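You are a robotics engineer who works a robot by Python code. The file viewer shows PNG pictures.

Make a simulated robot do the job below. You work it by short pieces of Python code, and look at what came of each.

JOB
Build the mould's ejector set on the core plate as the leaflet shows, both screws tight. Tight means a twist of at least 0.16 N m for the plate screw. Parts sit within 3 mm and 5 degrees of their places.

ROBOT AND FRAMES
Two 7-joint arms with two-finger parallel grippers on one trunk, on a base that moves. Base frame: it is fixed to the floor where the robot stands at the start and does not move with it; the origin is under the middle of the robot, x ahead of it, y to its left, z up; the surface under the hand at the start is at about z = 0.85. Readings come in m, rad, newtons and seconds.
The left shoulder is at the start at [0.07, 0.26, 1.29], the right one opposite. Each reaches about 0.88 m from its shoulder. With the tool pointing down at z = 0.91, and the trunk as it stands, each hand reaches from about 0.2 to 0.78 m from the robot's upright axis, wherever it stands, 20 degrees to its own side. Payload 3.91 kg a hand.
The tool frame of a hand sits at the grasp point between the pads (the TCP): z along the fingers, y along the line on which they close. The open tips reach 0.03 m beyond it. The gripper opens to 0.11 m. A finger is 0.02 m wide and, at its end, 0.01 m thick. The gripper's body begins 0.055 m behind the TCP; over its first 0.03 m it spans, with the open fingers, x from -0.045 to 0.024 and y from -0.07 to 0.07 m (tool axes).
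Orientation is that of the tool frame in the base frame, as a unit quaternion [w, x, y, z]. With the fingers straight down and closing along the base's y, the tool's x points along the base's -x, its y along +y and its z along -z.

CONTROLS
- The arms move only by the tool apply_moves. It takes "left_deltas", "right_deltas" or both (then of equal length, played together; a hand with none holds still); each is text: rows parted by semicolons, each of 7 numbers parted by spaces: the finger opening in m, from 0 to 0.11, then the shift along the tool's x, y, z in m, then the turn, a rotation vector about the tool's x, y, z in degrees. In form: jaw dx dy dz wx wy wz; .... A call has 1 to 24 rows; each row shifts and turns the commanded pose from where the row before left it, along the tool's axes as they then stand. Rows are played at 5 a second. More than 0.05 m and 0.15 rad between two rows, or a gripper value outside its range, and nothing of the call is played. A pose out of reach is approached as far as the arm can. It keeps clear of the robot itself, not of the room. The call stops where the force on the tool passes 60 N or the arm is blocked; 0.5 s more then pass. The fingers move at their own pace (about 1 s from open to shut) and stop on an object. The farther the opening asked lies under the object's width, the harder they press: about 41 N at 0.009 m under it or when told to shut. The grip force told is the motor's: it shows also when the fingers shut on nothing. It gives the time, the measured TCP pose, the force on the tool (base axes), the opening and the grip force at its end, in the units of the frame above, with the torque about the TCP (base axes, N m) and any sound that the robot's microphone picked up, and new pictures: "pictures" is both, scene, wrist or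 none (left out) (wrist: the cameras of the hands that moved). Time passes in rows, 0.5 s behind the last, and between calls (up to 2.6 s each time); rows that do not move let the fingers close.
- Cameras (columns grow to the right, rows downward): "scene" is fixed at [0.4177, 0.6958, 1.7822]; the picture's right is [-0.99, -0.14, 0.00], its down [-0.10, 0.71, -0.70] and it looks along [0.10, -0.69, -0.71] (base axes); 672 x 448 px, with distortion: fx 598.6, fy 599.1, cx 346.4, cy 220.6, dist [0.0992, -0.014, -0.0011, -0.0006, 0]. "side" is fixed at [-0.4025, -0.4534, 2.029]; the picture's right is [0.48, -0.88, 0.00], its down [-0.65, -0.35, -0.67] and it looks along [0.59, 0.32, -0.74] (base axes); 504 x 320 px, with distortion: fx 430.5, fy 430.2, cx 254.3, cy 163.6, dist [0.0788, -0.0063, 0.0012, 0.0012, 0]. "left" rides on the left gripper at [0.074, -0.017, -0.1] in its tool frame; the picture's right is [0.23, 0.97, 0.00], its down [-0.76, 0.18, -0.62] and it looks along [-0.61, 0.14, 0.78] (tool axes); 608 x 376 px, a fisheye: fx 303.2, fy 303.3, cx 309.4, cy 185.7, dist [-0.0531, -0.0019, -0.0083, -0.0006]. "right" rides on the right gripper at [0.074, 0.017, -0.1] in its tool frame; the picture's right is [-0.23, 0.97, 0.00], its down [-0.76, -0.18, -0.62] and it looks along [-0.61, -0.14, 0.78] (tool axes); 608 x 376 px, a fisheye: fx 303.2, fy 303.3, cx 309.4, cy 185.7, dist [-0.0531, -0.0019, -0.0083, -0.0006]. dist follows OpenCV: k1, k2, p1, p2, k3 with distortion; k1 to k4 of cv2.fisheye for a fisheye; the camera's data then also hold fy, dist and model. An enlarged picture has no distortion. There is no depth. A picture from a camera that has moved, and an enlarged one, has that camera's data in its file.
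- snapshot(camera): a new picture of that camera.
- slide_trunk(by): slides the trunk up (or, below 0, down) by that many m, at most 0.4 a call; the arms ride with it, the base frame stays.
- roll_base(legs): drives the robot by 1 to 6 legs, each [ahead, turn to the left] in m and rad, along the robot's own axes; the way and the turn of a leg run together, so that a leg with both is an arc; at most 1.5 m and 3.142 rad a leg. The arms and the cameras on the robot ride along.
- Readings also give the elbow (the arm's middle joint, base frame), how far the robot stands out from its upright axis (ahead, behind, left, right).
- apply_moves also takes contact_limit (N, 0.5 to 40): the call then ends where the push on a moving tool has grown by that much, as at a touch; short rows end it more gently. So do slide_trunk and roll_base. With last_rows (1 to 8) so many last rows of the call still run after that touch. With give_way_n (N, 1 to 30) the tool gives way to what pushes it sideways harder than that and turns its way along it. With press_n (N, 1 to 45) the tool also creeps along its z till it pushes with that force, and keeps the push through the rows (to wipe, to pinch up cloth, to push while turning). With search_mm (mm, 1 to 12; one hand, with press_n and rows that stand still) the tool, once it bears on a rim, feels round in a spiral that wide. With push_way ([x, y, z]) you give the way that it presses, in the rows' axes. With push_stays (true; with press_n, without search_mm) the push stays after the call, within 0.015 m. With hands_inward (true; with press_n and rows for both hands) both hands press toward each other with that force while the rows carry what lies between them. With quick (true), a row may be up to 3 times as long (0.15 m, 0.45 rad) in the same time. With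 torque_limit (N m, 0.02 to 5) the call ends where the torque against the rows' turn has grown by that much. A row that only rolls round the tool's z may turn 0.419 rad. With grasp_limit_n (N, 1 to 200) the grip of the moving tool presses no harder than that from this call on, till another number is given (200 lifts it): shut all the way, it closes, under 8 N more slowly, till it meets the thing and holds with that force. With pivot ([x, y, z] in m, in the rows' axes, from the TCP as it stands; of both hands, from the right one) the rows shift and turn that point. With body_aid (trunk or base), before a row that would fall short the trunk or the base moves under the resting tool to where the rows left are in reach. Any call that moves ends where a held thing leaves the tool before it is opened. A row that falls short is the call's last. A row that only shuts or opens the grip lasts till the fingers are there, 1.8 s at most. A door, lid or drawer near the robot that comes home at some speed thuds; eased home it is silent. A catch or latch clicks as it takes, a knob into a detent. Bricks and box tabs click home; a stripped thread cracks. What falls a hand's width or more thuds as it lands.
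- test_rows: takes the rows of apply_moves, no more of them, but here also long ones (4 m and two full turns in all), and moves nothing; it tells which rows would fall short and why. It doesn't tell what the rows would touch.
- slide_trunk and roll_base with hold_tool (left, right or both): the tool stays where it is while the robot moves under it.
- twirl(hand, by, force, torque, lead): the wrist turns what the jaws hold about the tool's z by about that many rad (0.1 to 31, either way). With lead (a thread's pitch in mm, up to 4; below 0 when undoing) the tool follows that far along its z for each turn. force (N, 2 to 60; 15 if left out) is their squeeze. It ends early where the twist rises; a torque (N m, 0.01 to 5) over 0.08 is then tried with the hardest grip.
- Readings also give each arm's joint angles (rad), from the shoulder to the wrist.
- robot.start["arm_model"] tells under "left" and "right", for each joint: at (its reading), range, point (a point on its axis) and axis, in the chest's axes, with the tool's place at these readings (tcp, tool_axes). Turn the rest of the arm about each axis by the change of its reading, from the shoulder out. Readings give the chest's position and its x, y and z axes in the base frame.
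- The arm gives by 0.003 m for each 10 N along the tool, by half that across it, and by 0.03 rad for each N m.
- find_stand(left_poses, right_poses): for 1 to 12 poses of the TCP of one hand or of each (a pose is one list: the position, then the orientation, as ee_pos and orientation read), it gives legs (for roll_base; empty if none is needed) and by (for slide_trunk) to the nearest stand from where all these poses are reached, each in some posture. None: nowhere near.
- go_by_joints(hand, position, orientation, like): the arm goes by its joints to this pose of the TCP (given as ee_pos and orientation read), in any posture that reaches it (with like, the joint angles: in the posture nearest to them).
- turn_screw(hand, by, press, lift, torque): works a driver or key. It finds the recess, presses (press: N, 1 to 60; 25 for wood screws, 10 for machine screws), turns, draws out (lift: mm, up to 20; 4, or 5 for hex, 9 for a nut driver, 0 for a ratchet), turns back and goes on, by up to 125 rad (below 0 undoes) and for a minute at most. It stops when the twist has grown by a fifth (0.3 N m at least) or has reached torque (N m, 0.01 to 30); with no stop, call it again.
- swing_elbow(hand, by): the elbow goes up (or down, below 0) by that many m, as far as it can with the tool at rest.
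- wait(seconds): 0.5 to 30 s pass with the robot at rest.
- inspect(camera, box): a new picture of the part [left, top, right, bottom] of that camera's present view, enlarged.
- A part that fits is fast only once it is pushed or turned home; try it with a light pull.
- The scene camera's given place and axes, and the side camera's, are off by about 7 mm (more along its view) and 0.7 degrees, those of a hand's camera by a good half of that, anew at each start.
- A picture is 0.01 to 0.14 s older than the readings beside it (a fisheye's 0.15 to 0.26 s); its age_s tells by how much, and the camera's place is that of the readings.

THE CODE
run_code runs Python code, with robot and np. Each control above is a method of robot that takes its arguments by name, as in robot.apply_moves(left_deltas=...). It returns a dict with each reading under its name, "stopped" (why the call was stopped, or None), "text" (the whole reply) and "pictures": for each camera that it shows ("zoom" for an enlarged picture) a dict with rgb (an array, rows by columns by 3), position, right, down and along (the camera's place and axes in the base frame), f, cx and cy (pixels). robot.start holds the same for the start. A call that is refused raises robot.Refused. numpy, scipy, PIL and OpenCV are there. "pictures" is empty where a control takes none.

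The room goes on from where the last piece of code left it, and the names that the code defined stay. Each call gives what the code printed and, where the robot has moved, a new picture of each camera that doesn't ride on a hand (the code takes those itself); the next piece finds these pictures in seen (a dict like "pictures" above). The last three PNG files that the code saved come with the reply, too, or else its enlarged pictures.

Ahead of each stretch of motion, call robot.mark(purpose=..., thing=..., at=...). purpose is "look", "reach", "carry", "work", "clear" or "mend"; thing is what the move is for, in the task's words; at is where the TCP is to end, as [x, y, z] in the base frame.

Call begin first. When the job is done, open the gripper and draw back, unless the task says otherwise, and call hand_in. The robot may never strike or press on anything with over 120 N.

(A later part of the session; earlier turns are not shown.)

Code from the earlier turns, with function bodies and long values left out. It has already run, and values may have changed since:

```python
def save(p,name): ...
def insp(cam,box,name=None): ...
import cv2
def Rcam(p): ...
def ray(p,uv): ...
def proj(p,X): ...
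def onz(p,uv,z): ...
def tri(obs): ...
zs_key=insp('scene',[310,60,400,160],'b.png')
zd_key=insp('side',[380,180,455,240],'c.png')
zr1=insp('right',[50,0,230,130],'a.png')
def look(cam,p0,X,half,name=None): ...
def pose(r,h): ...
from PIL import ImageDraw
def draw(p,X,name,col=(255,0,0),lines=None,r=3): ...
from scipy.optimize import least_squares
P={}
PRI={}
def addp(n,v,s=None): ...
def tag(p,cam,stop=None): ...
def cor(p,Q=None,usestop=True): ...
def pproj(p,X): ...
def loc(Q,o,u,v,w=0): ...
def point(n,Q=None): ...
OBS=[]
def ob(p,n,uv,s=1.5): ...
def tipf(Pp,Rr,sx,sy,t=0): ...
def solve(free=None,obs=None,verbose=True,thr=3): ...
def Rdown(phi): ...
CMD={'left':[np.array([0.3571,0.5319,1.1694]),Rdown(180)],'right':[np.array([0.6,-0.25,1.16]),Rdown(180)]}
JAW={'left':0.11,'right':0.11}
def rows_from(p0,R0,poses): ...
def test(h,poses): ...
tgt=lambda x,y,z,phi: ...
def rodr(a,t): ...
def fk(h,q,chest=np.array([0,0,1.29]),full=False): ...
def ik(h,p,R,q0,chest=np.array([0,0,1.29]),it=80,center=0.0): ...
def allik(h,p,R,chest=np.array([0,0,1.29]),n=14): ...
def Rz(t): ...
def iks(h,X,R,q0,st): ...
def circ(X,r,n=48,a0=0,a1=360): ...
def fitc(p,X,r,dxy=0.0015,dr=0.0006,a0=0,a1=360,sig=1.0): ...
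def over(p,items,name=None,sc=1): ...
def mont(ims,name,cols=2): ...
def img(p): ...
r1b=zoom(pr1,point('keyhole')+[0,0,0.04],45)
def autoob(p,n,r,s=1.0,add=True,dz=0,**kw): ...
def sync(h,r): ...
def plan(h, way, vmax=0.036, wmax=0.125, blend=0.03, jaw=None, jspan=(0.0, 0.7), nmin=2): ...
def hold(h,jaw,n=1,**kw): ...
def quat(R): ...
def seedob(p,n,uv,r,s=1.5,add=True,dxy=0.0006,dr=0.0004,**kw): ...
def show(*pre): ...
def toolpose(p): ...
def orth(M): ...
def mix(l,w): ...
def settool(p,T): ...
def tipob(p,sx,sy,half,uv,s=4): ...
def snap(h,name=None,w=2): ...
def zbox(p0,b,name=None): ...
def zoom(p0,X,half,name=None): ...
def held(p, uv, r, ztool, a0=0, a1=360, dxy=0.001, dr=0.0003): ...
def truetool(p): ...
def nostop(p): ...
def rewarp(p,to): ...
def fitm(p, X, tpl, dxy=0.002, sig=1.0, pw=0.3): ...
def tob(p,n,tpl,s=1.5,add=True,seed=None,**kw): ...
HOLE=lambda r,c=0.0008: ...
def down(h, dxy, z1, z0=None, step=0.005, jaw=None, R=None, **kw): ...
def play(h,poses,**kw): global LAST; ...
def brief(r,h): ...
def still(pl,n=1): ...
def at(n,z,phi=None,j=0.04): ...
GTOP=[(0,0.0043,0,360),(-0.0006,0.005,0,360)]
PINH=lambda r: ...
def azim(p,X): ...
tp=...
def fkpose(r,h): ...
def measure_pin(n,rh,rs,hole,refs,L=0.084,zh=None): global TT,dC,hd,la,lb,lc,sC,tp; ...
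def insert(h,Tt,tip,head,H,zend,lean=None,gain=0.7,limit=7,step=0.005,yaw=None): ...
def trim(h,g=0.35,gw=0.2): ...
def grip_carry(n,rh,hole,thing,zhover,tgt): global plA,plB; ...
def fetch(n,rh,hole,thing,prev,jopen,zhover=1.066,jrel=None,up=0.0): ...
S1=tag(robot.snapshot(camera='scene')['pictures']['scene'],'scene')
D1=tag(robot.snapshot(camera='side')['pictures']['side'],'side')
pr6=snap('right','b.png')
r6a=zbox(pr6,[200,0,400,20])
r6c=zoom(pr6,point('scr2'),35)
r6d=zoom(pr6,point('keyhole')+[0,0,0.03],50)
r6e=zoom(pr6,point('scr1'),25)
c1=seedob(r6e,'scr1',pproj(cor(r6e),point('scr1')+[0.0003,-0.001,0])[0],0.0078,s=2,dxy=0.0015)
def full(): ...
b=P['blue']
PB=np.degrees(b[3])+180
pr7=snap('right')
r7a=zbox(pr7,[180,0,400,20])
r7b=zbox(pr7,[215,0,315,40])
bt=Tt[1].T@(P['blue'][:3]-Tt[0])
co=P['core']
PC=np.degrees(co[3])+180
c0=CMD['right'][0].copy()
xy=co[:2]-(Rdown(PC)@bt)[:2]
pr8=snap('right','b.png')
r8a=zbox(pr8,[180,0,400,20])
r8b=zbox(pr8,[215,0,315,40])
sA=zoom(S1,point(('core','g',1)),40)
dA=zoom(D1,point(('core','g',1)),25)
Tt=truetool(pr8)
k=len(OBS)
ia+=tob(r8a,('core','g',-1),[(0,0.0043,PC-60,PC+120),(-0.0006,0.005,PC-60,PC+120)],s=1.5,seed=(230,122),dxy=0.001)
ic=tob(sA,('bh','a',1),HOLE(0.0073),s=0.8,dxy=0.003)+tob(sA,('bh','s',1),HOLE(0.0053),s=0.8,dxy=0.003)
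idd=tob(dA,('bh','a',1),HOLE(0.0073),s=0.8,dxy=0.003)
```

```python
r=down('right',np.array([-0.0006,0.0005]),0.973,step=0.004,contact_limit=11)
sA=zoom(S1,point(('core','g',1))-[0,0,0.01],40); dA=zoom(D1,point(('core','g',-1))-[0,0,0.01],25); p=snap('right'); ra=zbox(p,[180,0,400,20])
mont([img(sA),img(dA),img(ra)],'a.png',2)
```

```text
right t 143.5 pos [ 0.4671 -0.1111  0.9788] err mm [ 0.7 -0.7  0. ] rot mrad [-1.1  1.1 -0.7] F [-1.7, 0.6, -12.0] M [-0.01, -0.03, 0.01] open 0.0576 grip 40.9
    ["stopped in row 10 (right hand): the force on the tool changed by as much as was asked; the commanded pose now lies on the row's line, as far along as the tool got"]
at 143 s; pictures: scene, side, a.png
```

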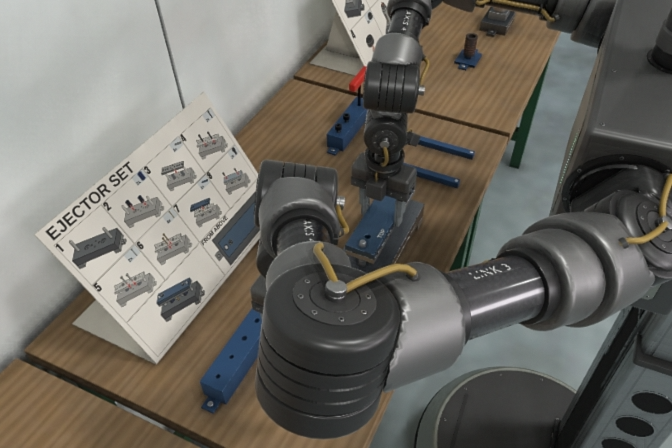

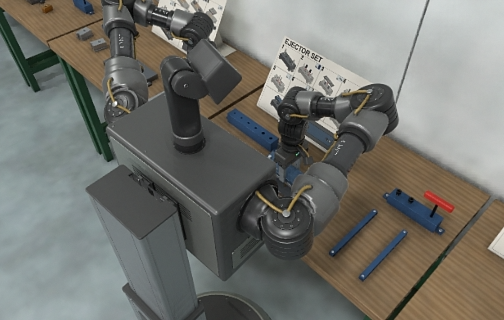

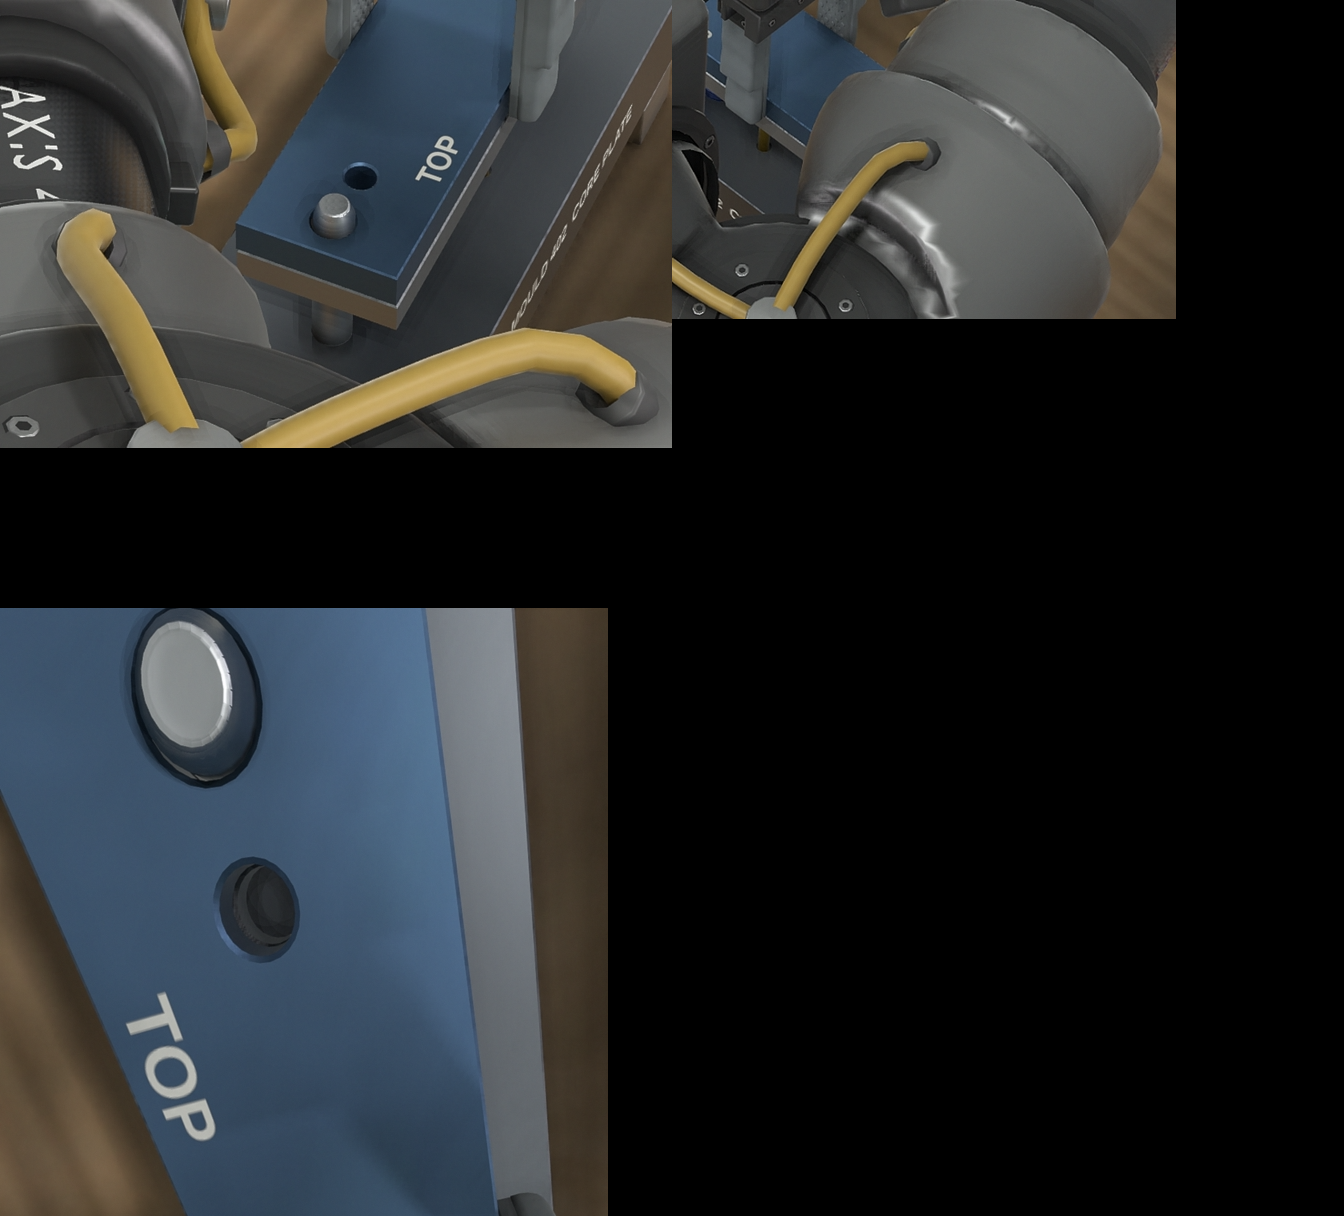

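```python
addp('key',[0.5673,-0.5563,0.975,1.265],[0.003,0.003,0.03,0.2]); addp('kd',[0.045,0.009,0.016],0.02)
def hbox(Q=P):
    L,W,H=Q['kd']; return np.array([loc(Q,'key',a*L,b*W,-c*H) for a in(1,-1) for b in(1,-1) for c in(0,1)])
def boxdraw(p,C,sc=1):
    im=img(p); d=ImageDraw.Draw(im); uv=pproj(cor(p),C)
    for i in range(8):
        for j in (1,2,4):
            if not i&j: d.line([*uv[i],*uv[i|j]],fill=(0,255,0))
    return im
from scipy.spatial import ConvexHull
def redpts(p):
    a=np.asarray(p['rgb']).astype(float); m=((a[:,:,0]>1.9*a[:,:,1])&(a[:,:,0]>70)).astype(np.uint8)
    n,lab,st,_=cv2.connectedComponentsWithStats(m); m=(lab==1+st[1:,4].argmax()); y,x=np.nonzero(m); return np.c_[x,y].astype(float)
dirs=np.array([[np.cos(t),np.sin(t)] for t in np.radians(np.arange(0,360,10))])
views=[zs_key,zd_key,r1b,zr1]; sup=[(redpts(p)@dirs.T).max(0)+0.5 for p in views]
sph=np.array([[np.cos(a)*np.cos(b),np.sin(a)*np.cos(b),np.sin(b)] for a in np.radians(np.arange(0,360,15)) for b in np.radians(np.arange(-90,91,15))])
def res(x):
    Q={'key':x[:4],'kd':x[4:7]}; rr=x[7]; Q2={'key':x[:4]-[0,0,rr,0],'kd':x[4:7]-[rr,rr,2*rr]}
    W=(hbox(Q2)[:,None,:]+rr*sph[None]).reshape(-1,3)
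    return np.concatenate([(pproj(cor(p),W)@dirs.T).max(0)-s for p,s in zip(views,sup)])
s=least_squares(res,np.r_[P['key'],P['kd'],0.003],x_scale=0.001,loss='soft_l1'); print(s.x,np.abs(s.fun).mean())
P['key']=s.x[:4].copy(); P['kd']=s.x[4:7].copy()
mont([boxdraw(p,hbox()) for p in views],'a.png')
```

```text
[ 0.5671 -0.5562  0.9768  1.2665  0.045   0.0088  0.0216  0.0049] 0.36610817666545414
at 143 s; pictures: a.png
```

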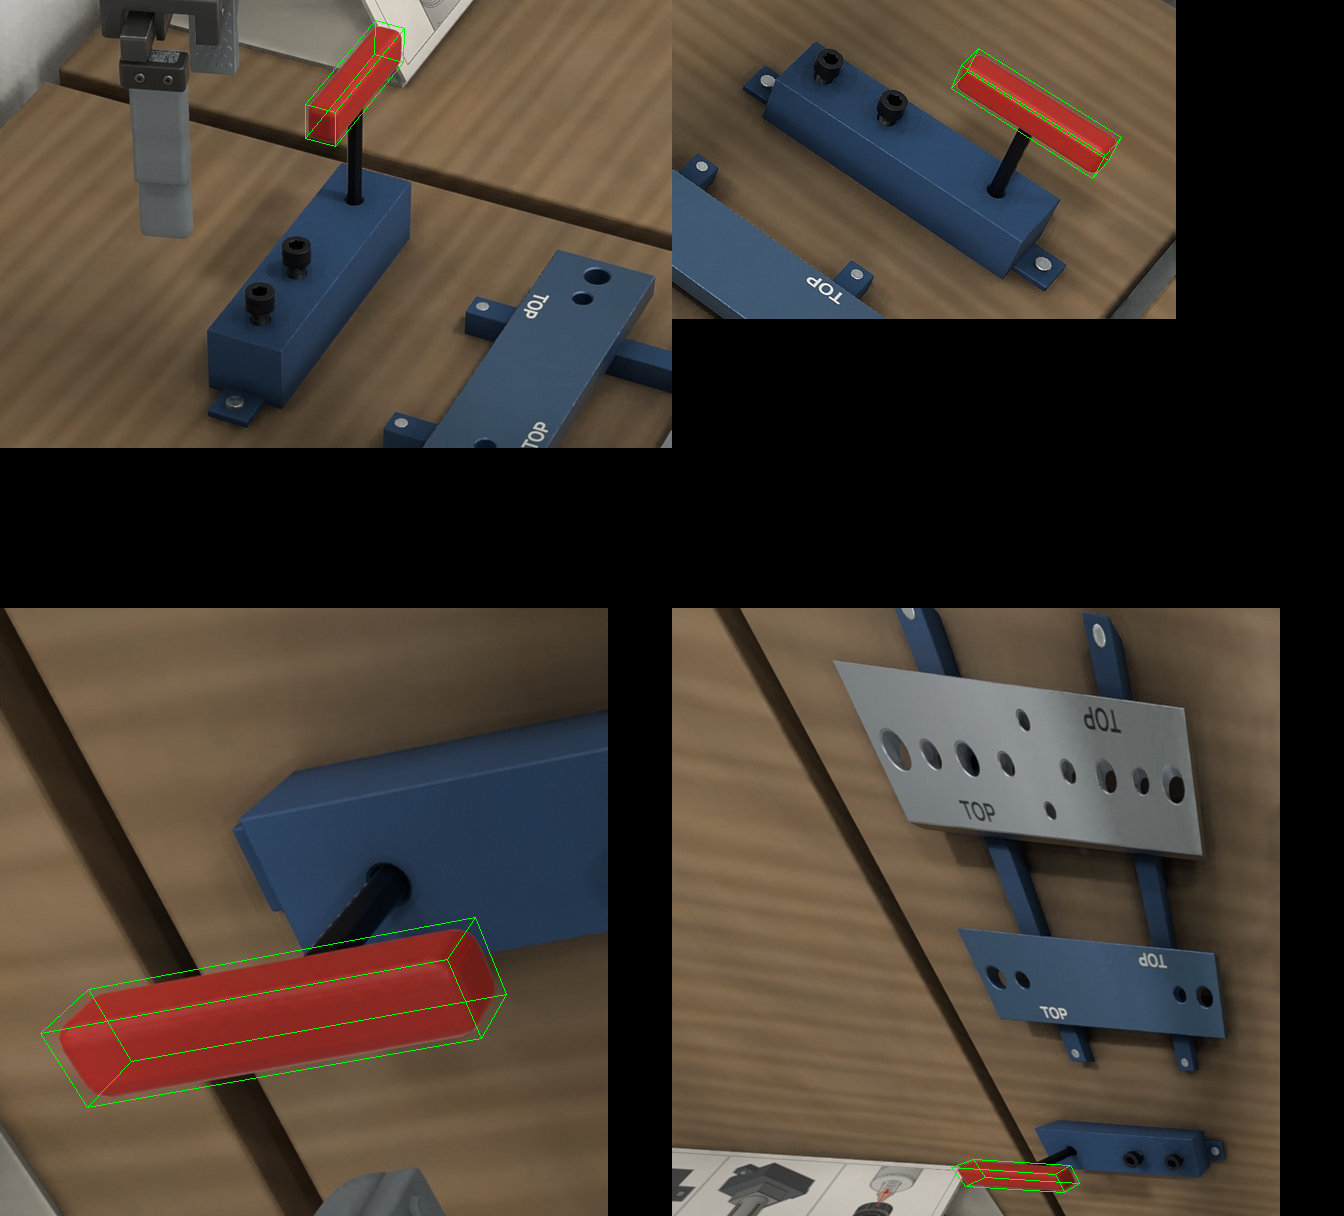

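```python
c0=CMD['right'][0].copy()
robot.mark(purpose='clear',thing='blue plate',at=[float(c0[0]),float(c0[1]),1.02])
r=hold('right',0.074,1); trim('right')
SCRT=[(0,0.0076,0,360),(-0.0005,0.008,0,360)]
def reach_screw(n):
    global pS,offS
    c0=CMD['right'][0].copy(); X=point(n)
    robot.mark(purpose='reach',thing='plate screw',at=[float(X[0]),float(X[1]),0.9315])
    r=play('right',still(plan('right',[(np.r_[c0[:2],1.05],None,0.035),(np.r_[X[:2],1.03],Rdown(PC),0.05),(np.r_[X[:2],0.937],Rdown(PC))],jaw=0.028,jspan=(0.3,0.7)),1))
    trim('right'); pS=snap('right','b.png'); la=zbox(pS,[260,80,360,180]); it=tob(la,n,SCRT,s=2.5,dxy=0.003,add=False)
    Tt=truetool(pS); offS=Tt[1].T@(it[0][0]-Tt[0]); print('head in tool',offS*1000)
    over(la,it,'a.png')
reach_screw('scr1')
sA=zoom(S1,point(('core','g',1))-[0,0,0.01],40,'c.png')
```

```text
right t 145.1 pos [ 0.4673 -0.1105  0.9763] err mm [ 0.9 -0.1 -2.5] rot mrad [-1.1  1.1 -0.7] F [0.2, 0.1, 0.1] M [-0.02, 0.06, 0.01] open 0.074 grip 0.0
right t 148.6 pos [ 0.6038 -0.4418  0.9368] err mm [ 0.4 -0.1 -0.2] rot mrad [2.  4.  3.5] F [0.7, -0.5, 0.8] M [0.01, 0.03, 0.03] open 0.0281 grip 0.0
scr1 d(mm) [ 0.24 -1.4 ] sc 0.78
head in tool [ 1.5495 -0.7216 28.9124]
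at 149 s; pictures: scene, side, b.png, a.png, c.png
```

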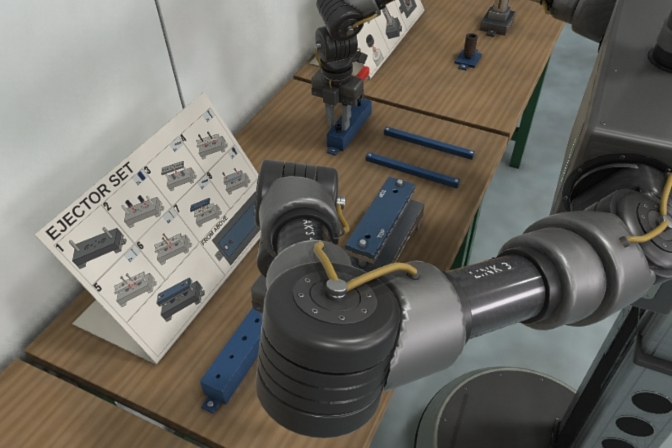

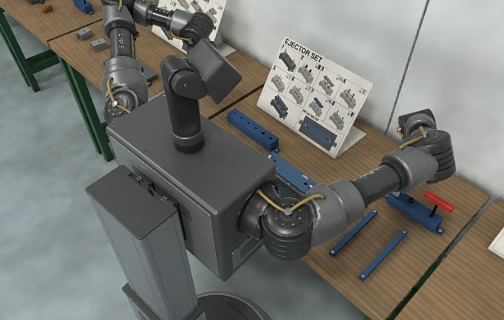

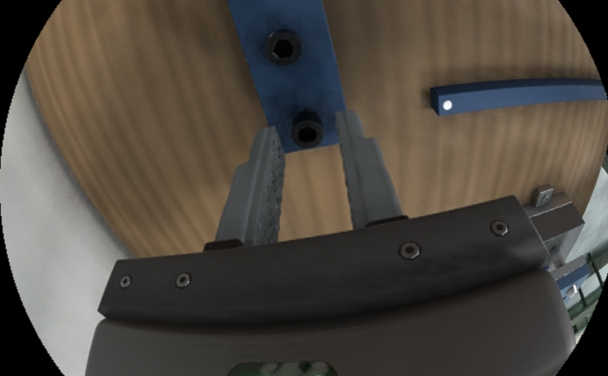

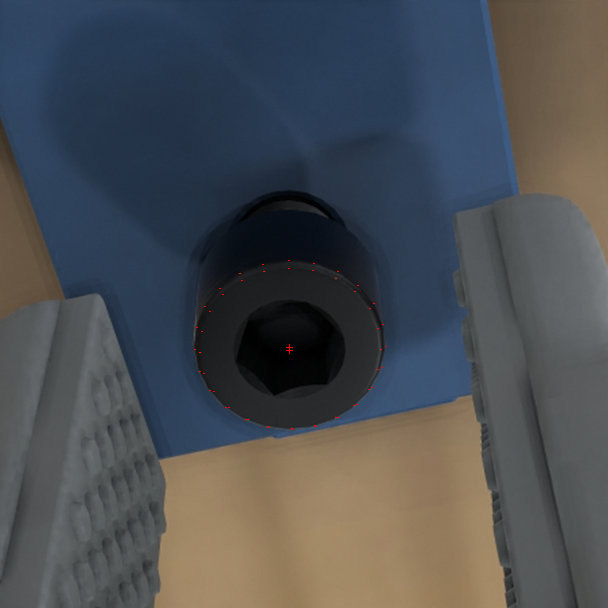

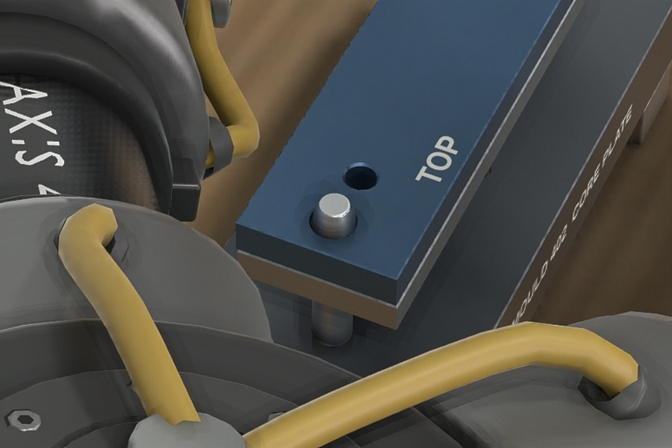

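```python
la=zbox(pS,[260,80,360,180]); lb=zoom(pS,point('scr2'),35); lc=zoom(pS,point('rail1'),22)
i1=tob(la,'scr1',SCRT,s=2,dxy=0.003); i2=tob(lb,'scr2',SCRT,s=2,dxy=0.003); i3=autoob(lc,'rail1',0.0035,s=2,dxy=0.003,dr=0.0008)
mont([over(la,i1),over(lb,i2),over(lc,[i3])],'a.png',3)
SD=full(); show('cam_r','pt_scr','pt_rail1','st_'+pS['stop'])
Tt=truetool(pS); offS=Tt[1].T@(point('scr1')-Tt[0]); print(offS*1000,(Tt[0]-CMD['right'][0])*1000)
print(fitc(la,point('scr1')-[0,0,0.0005],0.008,0.0002,0.0003)[1])
```

```text
scr1 d(mm) [ 0.24 -1.4 ] sc 0.79
scr2 d(mm) [ 0.48 -0.56] sc 0.64
rail1 d(mm) [ 1.67 -2.12] r 3.3 sc 1.7
cost 75.72092718409993 n 241
cam_right [-0.0004  0.0015  0.002  -0.0069  0.0013  0.0094] [0.0003 0.0004 0.0005 0.0015 0.0013 0.0011]
pt_scr1 [ 0.6035 -0.4419  0.9076] [0.0004 0.0004 0.0008]
pt_scr2 [ 0.5901 -0.4847  0.9077] [0.0004 0.0003 0.0008]
pt_rail1 [ 0.5223 -0.3955  0.8645] [0.0004 0.0004 0.0008]
st_r49 [ 0.0006  0.0004 -0.0006 -0.0002  0.0008  0.0001] [0.0004 0.0004 0.0005 0.0012 0.0012 0.0012]
[ 0.6725 -0.9218 30.2191] [-0.5693  0.58    0.6957]
0.008
at 149 s; pictures: a.png
```

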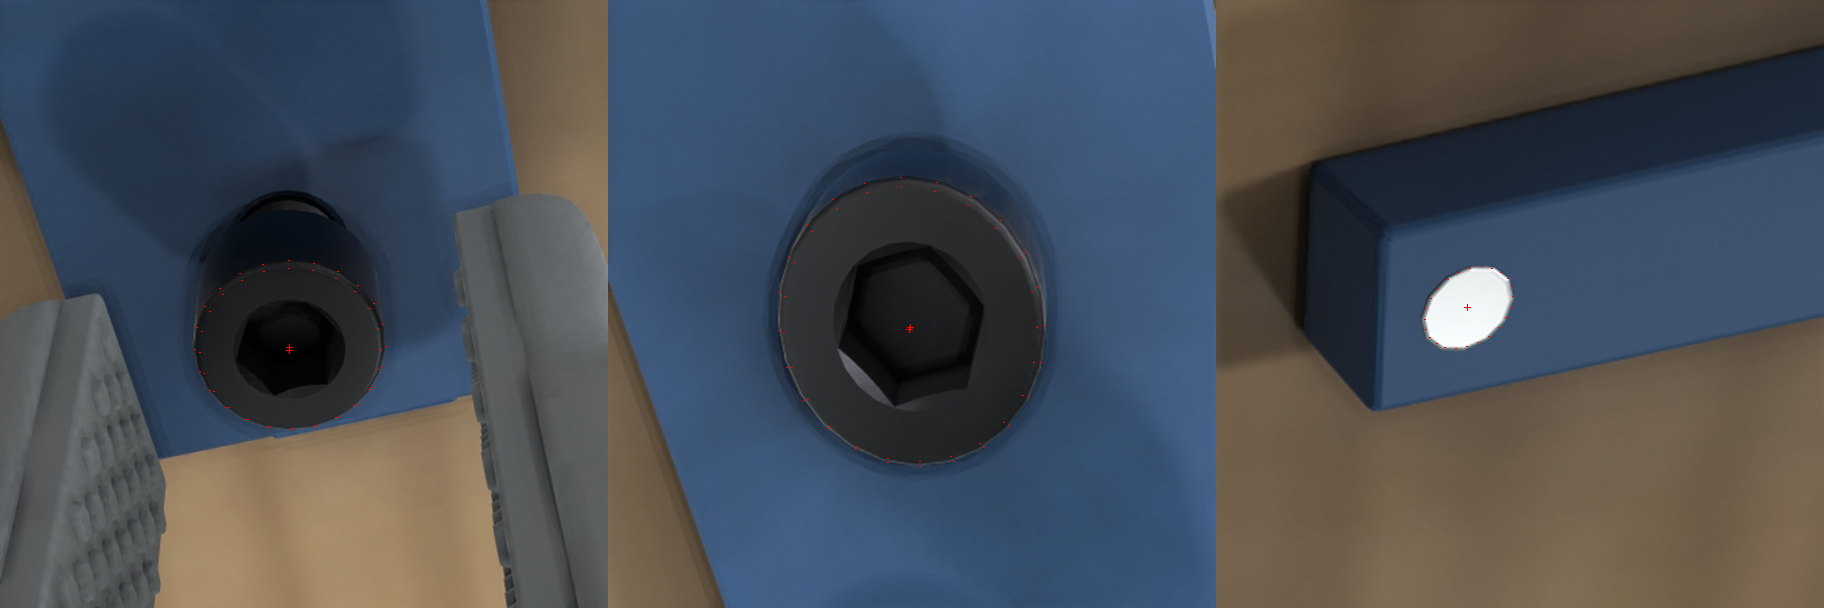

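```python
addp('cap',[P['core'][0],P['core'][1],0.9605,P['core'][3]],[.0003,.0003,.002,.002])
def grip_screw(n,sg,zhover):
    global pA,pB
    R=CMD['right'][1]; tgt=CMD['right'][0]+R@(offS-[0,0,0.0235]); j=JAW['right']
    r=play('right',[(0.5*(tgt+CMD['right'][0]),R,j),(tgt,R,j),(tgt,R,j),(tgt,R,0.0),(tgt,R,0.0),(tgt,R,0.0)],grasp_limit_n=20)
    if abs(r['right_opening']-0.015)>0.0015 or r['right_finger_force']<12: return False
    pA=snap('right'); c0=CMD['right'][0].copy(); hb=point(('cap','s',sg))
    robot.mark(purpose='carry',thing='plate screw',at=[float(hb[0]),float(hb[1]),1.005])
    r=play('right',still(plan('right',[(np.r_[c0[:2],1.03],None,0.06),(np.r_[c0[:2]+0.4*(hb[:2]-c0[:2]),1.065],None,0.05),(np.r_[hb[:2],1.065],None,0.025),(np.r_[hb[:2],zhover],Rdown(PC))],vmax=0.036),2))
    trim('right'); pB=snap('right','b.png'); return not r['stopped']
if grip_screw('scr1',1,1.036):
    la=zbox(pB,[265,70,355,165]); lA=zbox(pA,[265,70,355,165]); sA=zoom(S1,point(('cap','s',1))+[0,0,0.025],25); dA=zoom(D1,point(('cap','s',1))+[0,0,0.025],18)
    mont([img(lA),over(la,[(point(('cap','s',1)),0.006),(point(('core','g',1)),0.005)]),img(sA),img(dA)],'a.png')
```

```text
right t 150.6 pos [ 0.6051 -0.444   0.9295] err mm [ 1.  -1.4 -0.9] rot mrad [-3.   2.5 -1.6] F [0.3, -0.5, 1.6] M [0.02, 0.0, -0.01] open 0.0159 grip 20.1
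right t 154.7 pos [ 0.4879 -0.0435  1.0346] err mm [ 0.7  2.4 -1.4] rot mrad [-2.4  3.2 -0.9] F [0.3, 1.2, -0.4] M [-0.01, 0.01, 0.01] open 0.0159 grip 19.0
at 155 s; pictures: scene, side, b.png, a.png
```

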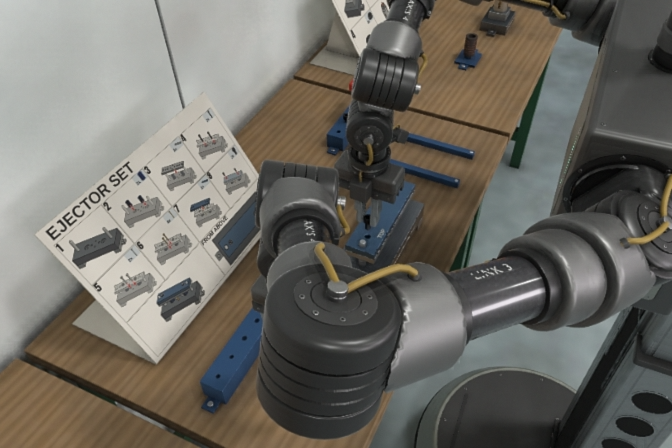

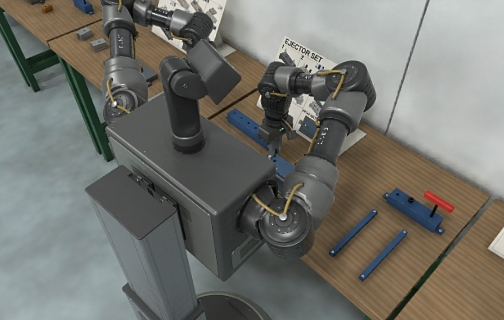

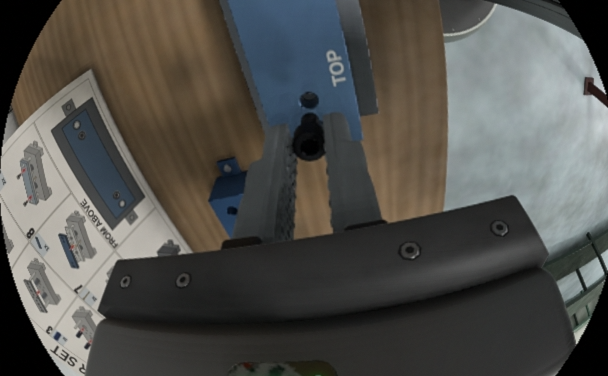

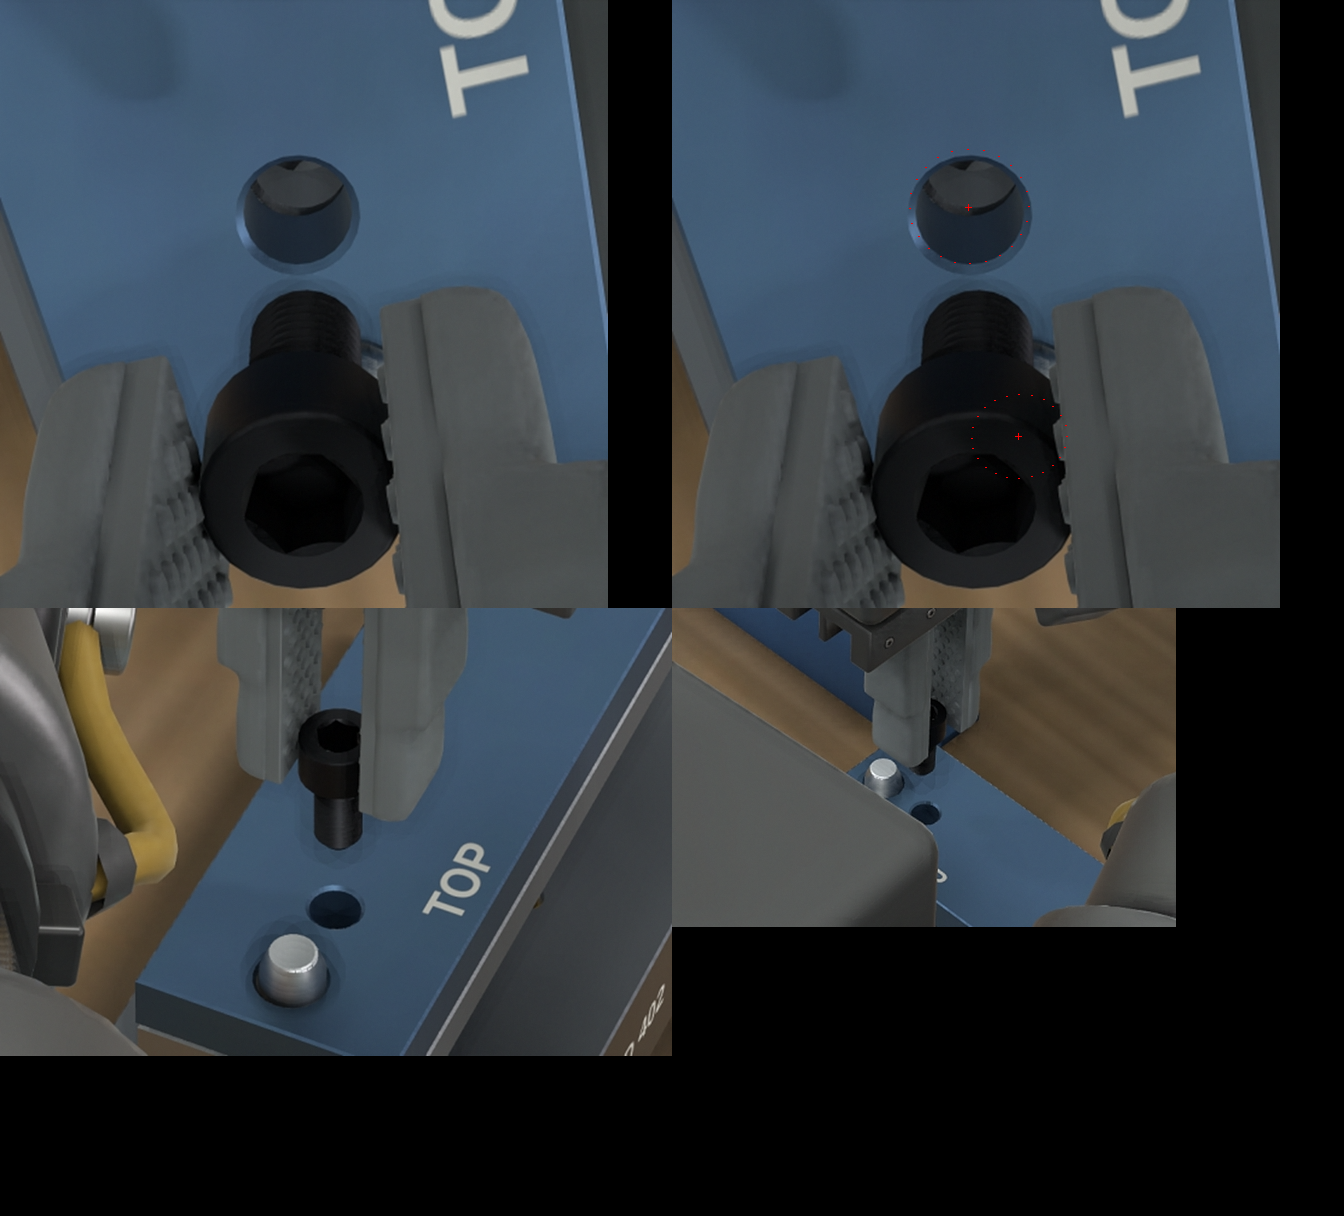

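```python
k=len(OBS)
i1=tob(la,('cap','s',1),HOLE(0.0053),s=1.5,dxy=0.003); i2=tob(sA,('cap','s',1),HOLE(0.0053),s=1,dxy=0.002)+tob(sA,('core','g',1),GTOP,s=1,dxy=0.002,add=False); i3=tob(dA,('cap','s',1),HOLE(0.0053),s=1,dxy=0.002)
sB=zoom(S1,point(('cap','s',-1)),25)
solve(['cap','st_'+pB['stop']],OBS[k:]); print(P['cap'])
TT=truetool(pB); print('true-cmd',(TT[0]-CMD['right'][0])*1000)
for zh in (0.0215,0.0225,0.0235,0.0245):
    o=[fitm(p,TT[0]+TT[1]@[0,0,zh],t,dxy=0.003)[0] for p,t in ((la,[(-0.0005,0.008,PC+100,PC+260),(0,0.005,0,360)]),(sA,[(-0.0005,0.008,PC-80,PC+60),(0,0.005,0,360)]))]
    print(zh,[(TT[1].T@(x-TT[0])*1000).round(2) for x in o])
hd=fitm(la,TT[0]+TT[1]@[0,0,0.0228],[(-0.0005,0.008,PC+100,PC+260),(0,0.005,0,360)],dxy=0.003)[0]
for L in (0.027,0.028,0.029,0.030,0.031):
    o=[]
    for p in (la,sA,dA):
        az=azim(p,hd); o.append(fitm(p,hd-[0,0,L-0.0008],[(0,0.0049,az-88,az+88),(0.004,0.0049,az+80,az+100),(0.004,0.0049,az-100,az-80)],dxy=0.003)[0])
    print(L,[((t_-hd)[:2]*1000).round(2) for t_ in o])
print(hd,point(('cap','s',1)))
mont([over(la,i1+[(hd,0.005),(hd-[0,0,0.029],0.005)]),over(sA,i2+[(hd,0.005),(hd-[0,0,0.029],0.005)])],'a.png')
```

```text
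('cap', 's', 1) d(mm) [0.52 1.09] sc 0.62
('cap', 's', 1) d(mm) [ 0.52 -0.66] sc 1.22
('core', 'g', 1) d(mm) [ 0.29 -0.98] sc 1.05
('cap', 's', 1) d(mm) [ 1.95 -0.09] sc 1.19
cost 3.7602207463367563 n 3
[ 0.4671 -0.1107  0.9615  1.2644]
true-cmd [ 0.3208  0.0202 -0.6729]
0.0215 [array([-1.31, -0.28, 21.5 ]), array([-0.09, -0.63, 21.5 ])]
0.0225 [array([-1.96, -0.45, 22.49]), array([ 0.78, -0.99, 22.5 ])]
0.0235 [array([-2.45, -0.75, 23.49]), array([ 1.66, -1.37, 23.5 ])]
0.0245 [array([-3.28, -0.46, 24.49]), array([ 2.55, -1.75, 24.5 ])]
0.027 [array([-1.14, -1.07]), array([-1.47, -1.27]), array([-0.48, -0.18])]
0.028 [array([-0.89, -0.68]), array([-1.39, -2.17]), array([0.4 , 0.22])]
0.029 [array([-0.66, -0.3 ]), array([-1.29, -3.1 ]), array([1.24, 0.61])]
0.03 [array([-0.39,  0.07]), array([-1.25, -3.52]), array([2.09, 0.99])]
0.031 [array([-0.09,  0.47]), array([-1.29, -3.52]), array([2.95, 1.36])]
[ 0.4889 -0.0435  1.0121] [ 0.4876 -0.0459  0.9615]
at 155 s; pictures: a.png
```

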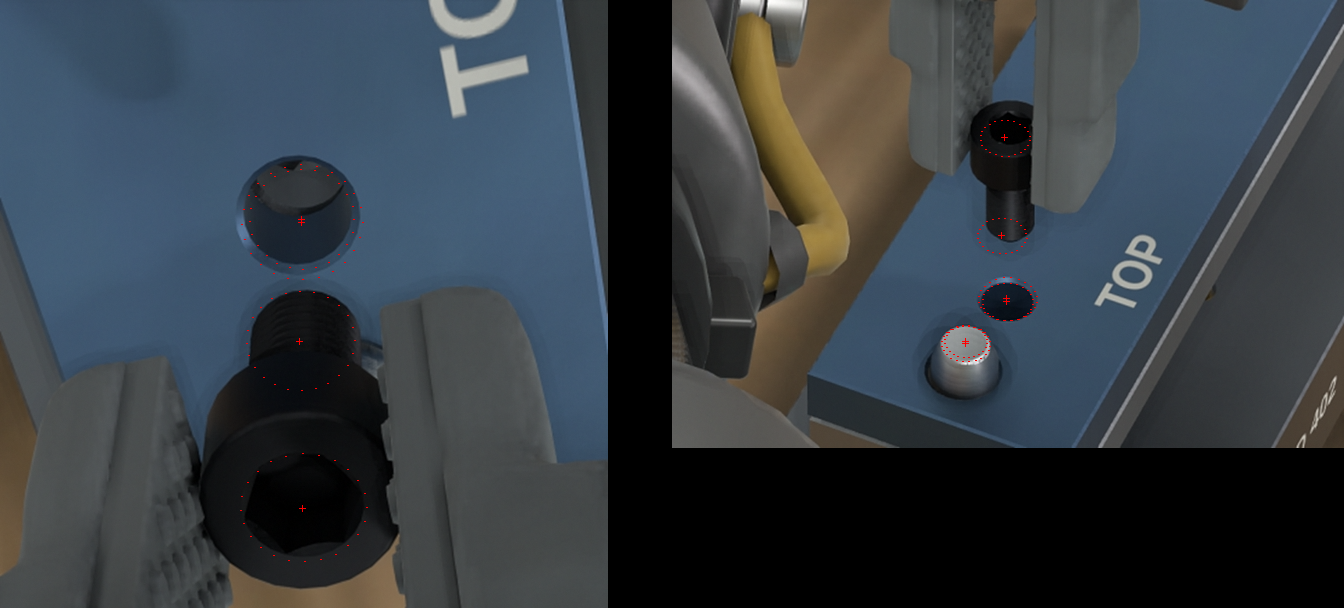

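```python
def local(p,X,uv):
    # copy of p's corrected camera, shifted so that X projects onto uv
    q=cor(p); d=ray(q,uv)[0]; t=(X-q['position'])@d; q=dict(q); q['position']=X-t*d
    c=(q['position']-np.array(cor(p)['position'])); out=dict(p); out['position']=np.array(p['position'])+c; return out
def relfit(views,X0,tplf,zr,dxy=0.003):
    # best common 3D place of a feature seen in several locally registered views
    best=None
    for z in zr:
        o=[fitm(p,np.r_[X0[:2],z],tplf(p),dxy=dxy)[0] for p in views]; e=np.linalg.norm(np.std(o,axis=0))
        if best is None or e<best[0]: best=(e,o)
    return best[1],best[0]
def screw_meas(sg,guess_zh=0.0215):
    global la,sA,hd,tp,TT,vs
    Hh=point(('cap','s',sg)); vs=[]
    for p in (la,sA):
        C,_=fitm(p,Hh,HOLE(0.0053),dxy=0.003); vs.append(local(p,Hh,pproj(cor(p),C)[0]))
    TT=truetool(pB); sh=vs[0]['position']-la['position']; TT=(TT[0]+sh,TT[1]); print('shift',sh*1000)
    h0=TT[0]+TT[1]@[0,0,guess_zh]
    def tph(p): az=azim(p,h0); return [(-0.0005,0.008,az+110,az+250),(0,0.0048,0,360)]
    o,e=relfit(vs,h0,tph,h0[2]+np.arange(-0.003,0.0031,0.0004)); hd=0.7*o[0]+0.3*o[1]; print('head',o,'tool',TT[1].T@(hd-TT[0])*1000)
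    def tpt(p): az=azim(p,h0); return [(0,0.0049,az-88,az+88),(0.004,0.0049,az+80,az+100),(0.004,0.0049,az-100,az-80)]
    o,e=relfit(vs,hd,tpt,hd[2]-np.arange(0.025,0.033,0.0004)); tp=0.7*o[0]+0.3*o[1]; print('tip',o,'tip-head',(tp-hd)*1000,'hole-tip',(Hh-tp)*1000)
    mont([over(v,[(Hh,0.0061,(0,255,0)),(hd-[0,0,0.0005],0.008),(tp,0.0049)]) for v in vs],'a.png')
screw_meas(1)
```

```text
shift [0.093  0.1751 0.0832]
head [array([ 0.4882, -0.0447,  1.0145]), array([ 0.4879, -0.0445,  1.0145])] tool [-0.5698 -0.0296 20.4987]
tip [array([ 0.4878, -0.0445,  0.9863]), array([ 0.4874, -0.0445,  0.9863])] tip-head [ -0.436   0.178 -28.2  ] hole-tip [ -0.0925  -1.3754 -24.8132]
at 155 s; pictures: a.png
```

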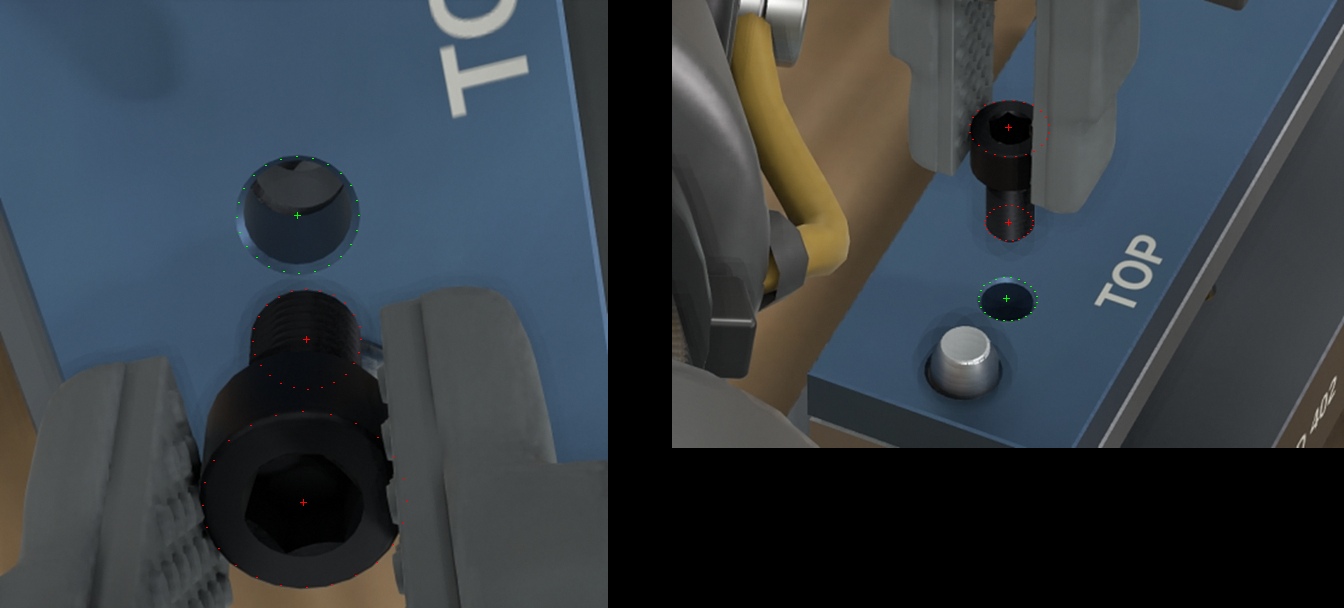

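```python
r=insert('right',TT,tp,hd,point(('cap','s',1)),0.992,gain=0.4,limit=5,step=0.004)
p=snap('right'); la=zbox(p,[250,70,370,190]); sA=zoom(S1,point(('cap','s',1))+[0,0,0.01],25)
mont([img(la),img(sA)],'a.png')
```

```text
tilt fix mrad [-2.5248 -6.1844  0.    ] shift mm [-0.2282 -1.1744]
right t 157.6 pos [ 0.4879 -0.0474  0.999 ] err mm [ 0.3 -1.   0. ] rot mrad [ 3.2 -1.8  0.2] F [0.6, 0.7, 1.3] M [-0.01, -0.01, 0.01] open 0.0159 grip 19.9
    ["stopped in row 12 (right hand): the force on the tool changed by as much as was asked; the commanded pose now lies on the row's line, as far along as the tool got"]
at 158 s; pictures: scene, side, a.png
```

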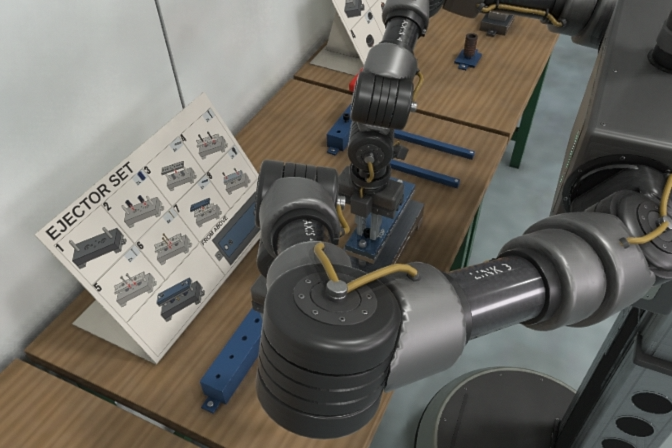

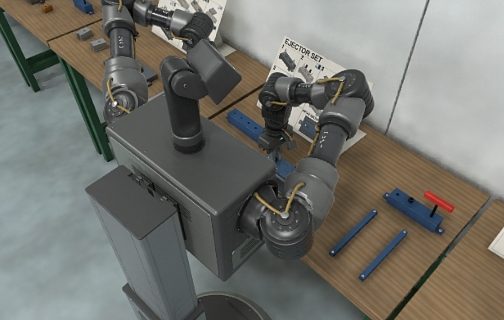

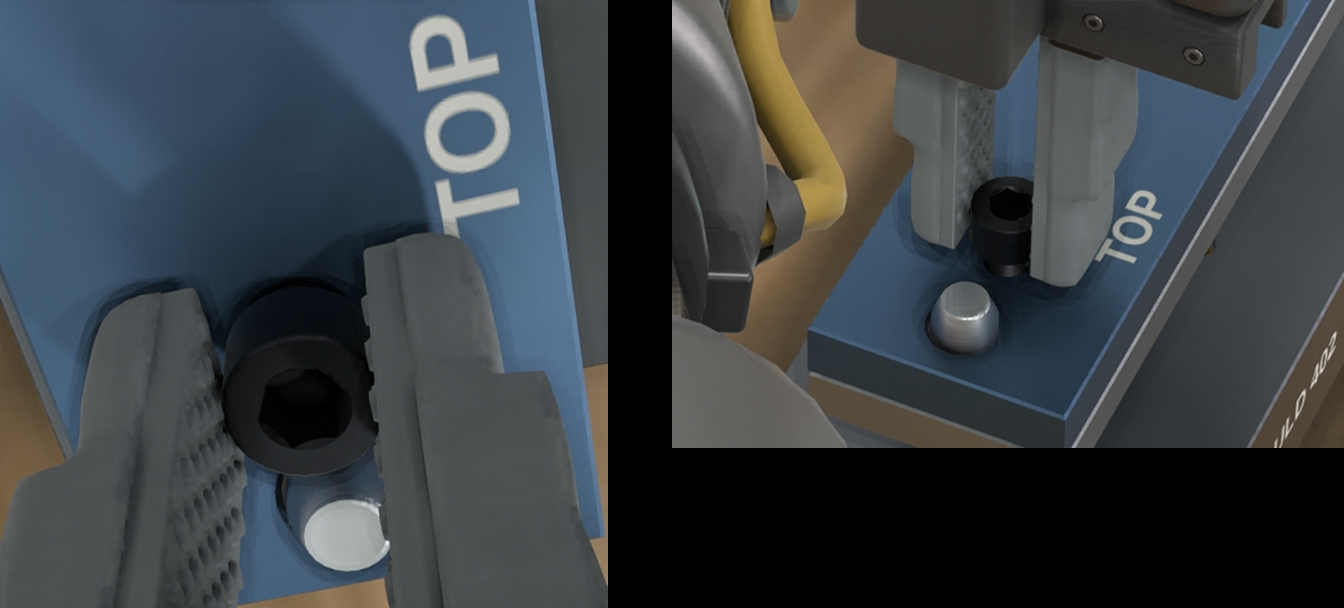

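```python
c0=CMD['right'][0].copy()
robot.mark(purpose='clear',thing='plate screw',at=[float(c0[0]),float(c0[1]),1.04])
r=play('right',[(c0,CMD['right'][1],0.026)]*2); trim('right')
reach_screw('scr2')
print(fitc(zbox(pS,[260,80,360,180]),truetool(pS)[0]+truetool(pS)[1]@offS-[0,0,0.0005],0.008,0.0002,0.0003)[1])
sA=zoom(S1,point(('cap','s',1))+[0,0,0.01],25,'c.png')
```

```text
right t 158.3 pos [ 0.4881 -0.0471  0.9987] err mm [ 0.5 -0.7 -0.3] rot mrad [3.6 1.  0.2] F [-0.1, 0.3, 1.3] M [0.0, 0.01, 0.02] open 0.0257 grip 0.1
right t 162.4 pos [ 0.5895 -0.4868  0.9376] err mm [-0.6 -2.1  0.6] rot mrad [-0.4 -2.8  4.7] F [0.5, -0.5, 0.7] M [0.02, 0.0, -0.01] open 0.0278 grip 0.0
scr2 d(mm) [-0.38 -0.33] sc 0.47
head in tool [-0.8104  0.546  29.9188]
0.0081
at 162 s; pictures: scene, side, b.png, a.png, c.png
```

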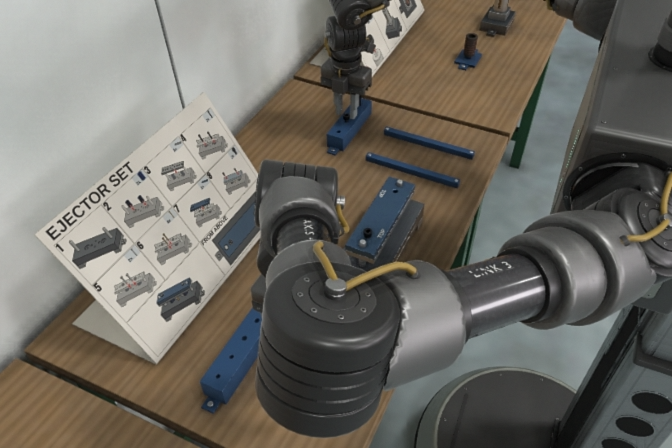

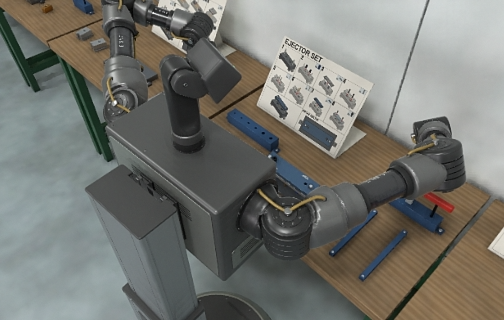

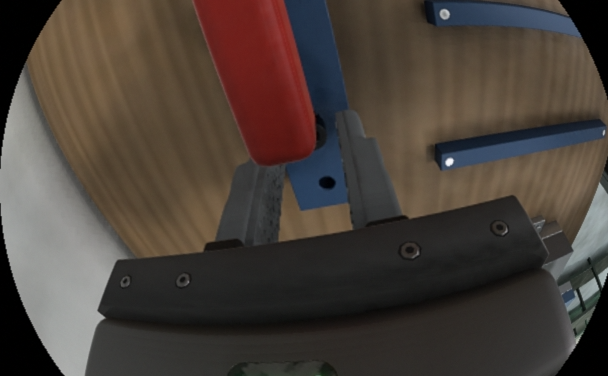

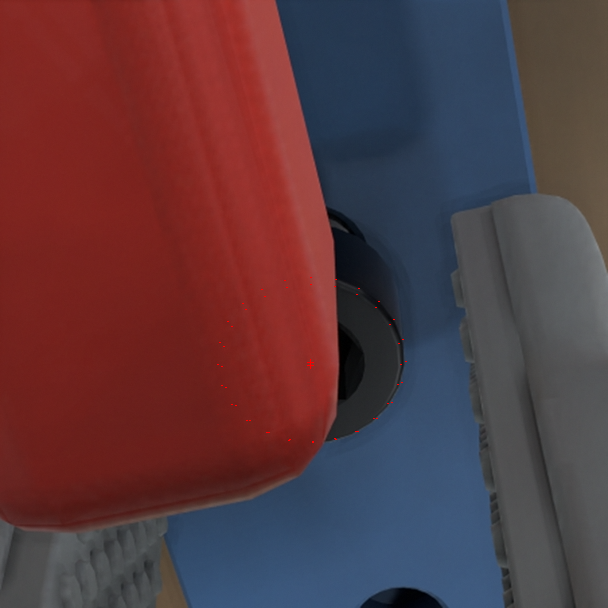

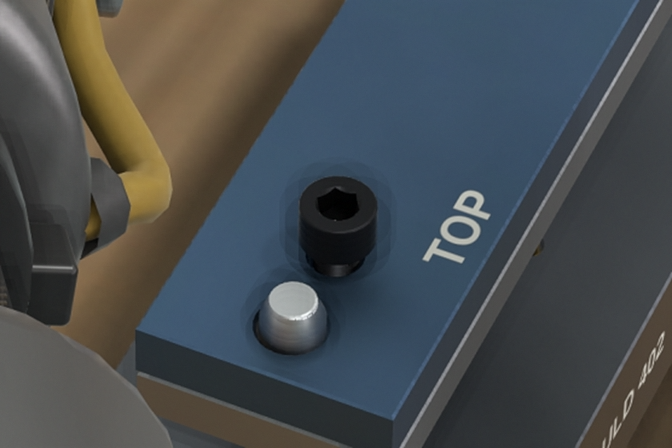

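```python
offS=offS-[0,0,0.001]
if grip_screw('scr2',-1,1.026):
    la=zbox(pB,[265,70,355,165]); sA=zoom(S1,point(('cap','s',-1))+[0,0,0.02],25)
    screw_meas(-1,0.023)
```

```text
right t 164.4 pos [ 0.5909 -0.4851  0.9329] err mm [ 1.1 -0.6  0.9] rot mrad [-0.2 -2.1  4. ] F [0.2, -0.9, 0.2] M [-0.01, 0.02, -0.05] open 0.0158 grip 19.5
right t 168.3 pos [ 0.4462 -0.1774  1.0265] err mm [-0.3 -1.9  0.5] rot mrad [-2.  -4.   0.3] F [0.5, -0.6, -0.7] M [-0.01, 0.03, 0.02] open 0.0158 grip 20.2
shift [-0.7251  1.0051  0.2177]
head [array([ 0.445 , -0.1755,  1.003 ]), array([ 0.4449, -0.1756,  1.003 ])] tool [ 0.2308  0.0168 23.2001]
tip [array([ 0.4449, -0.1754,  0.9752]), array([ 0.4451, -0.1753,  0.9752])] tip-head [ -0.0541   0.1469 -27.8   ] hole-tip [  1.6036  -0.1646 -13.6876]
at 168 s; pictures: scene, side, b.png, a.png
```

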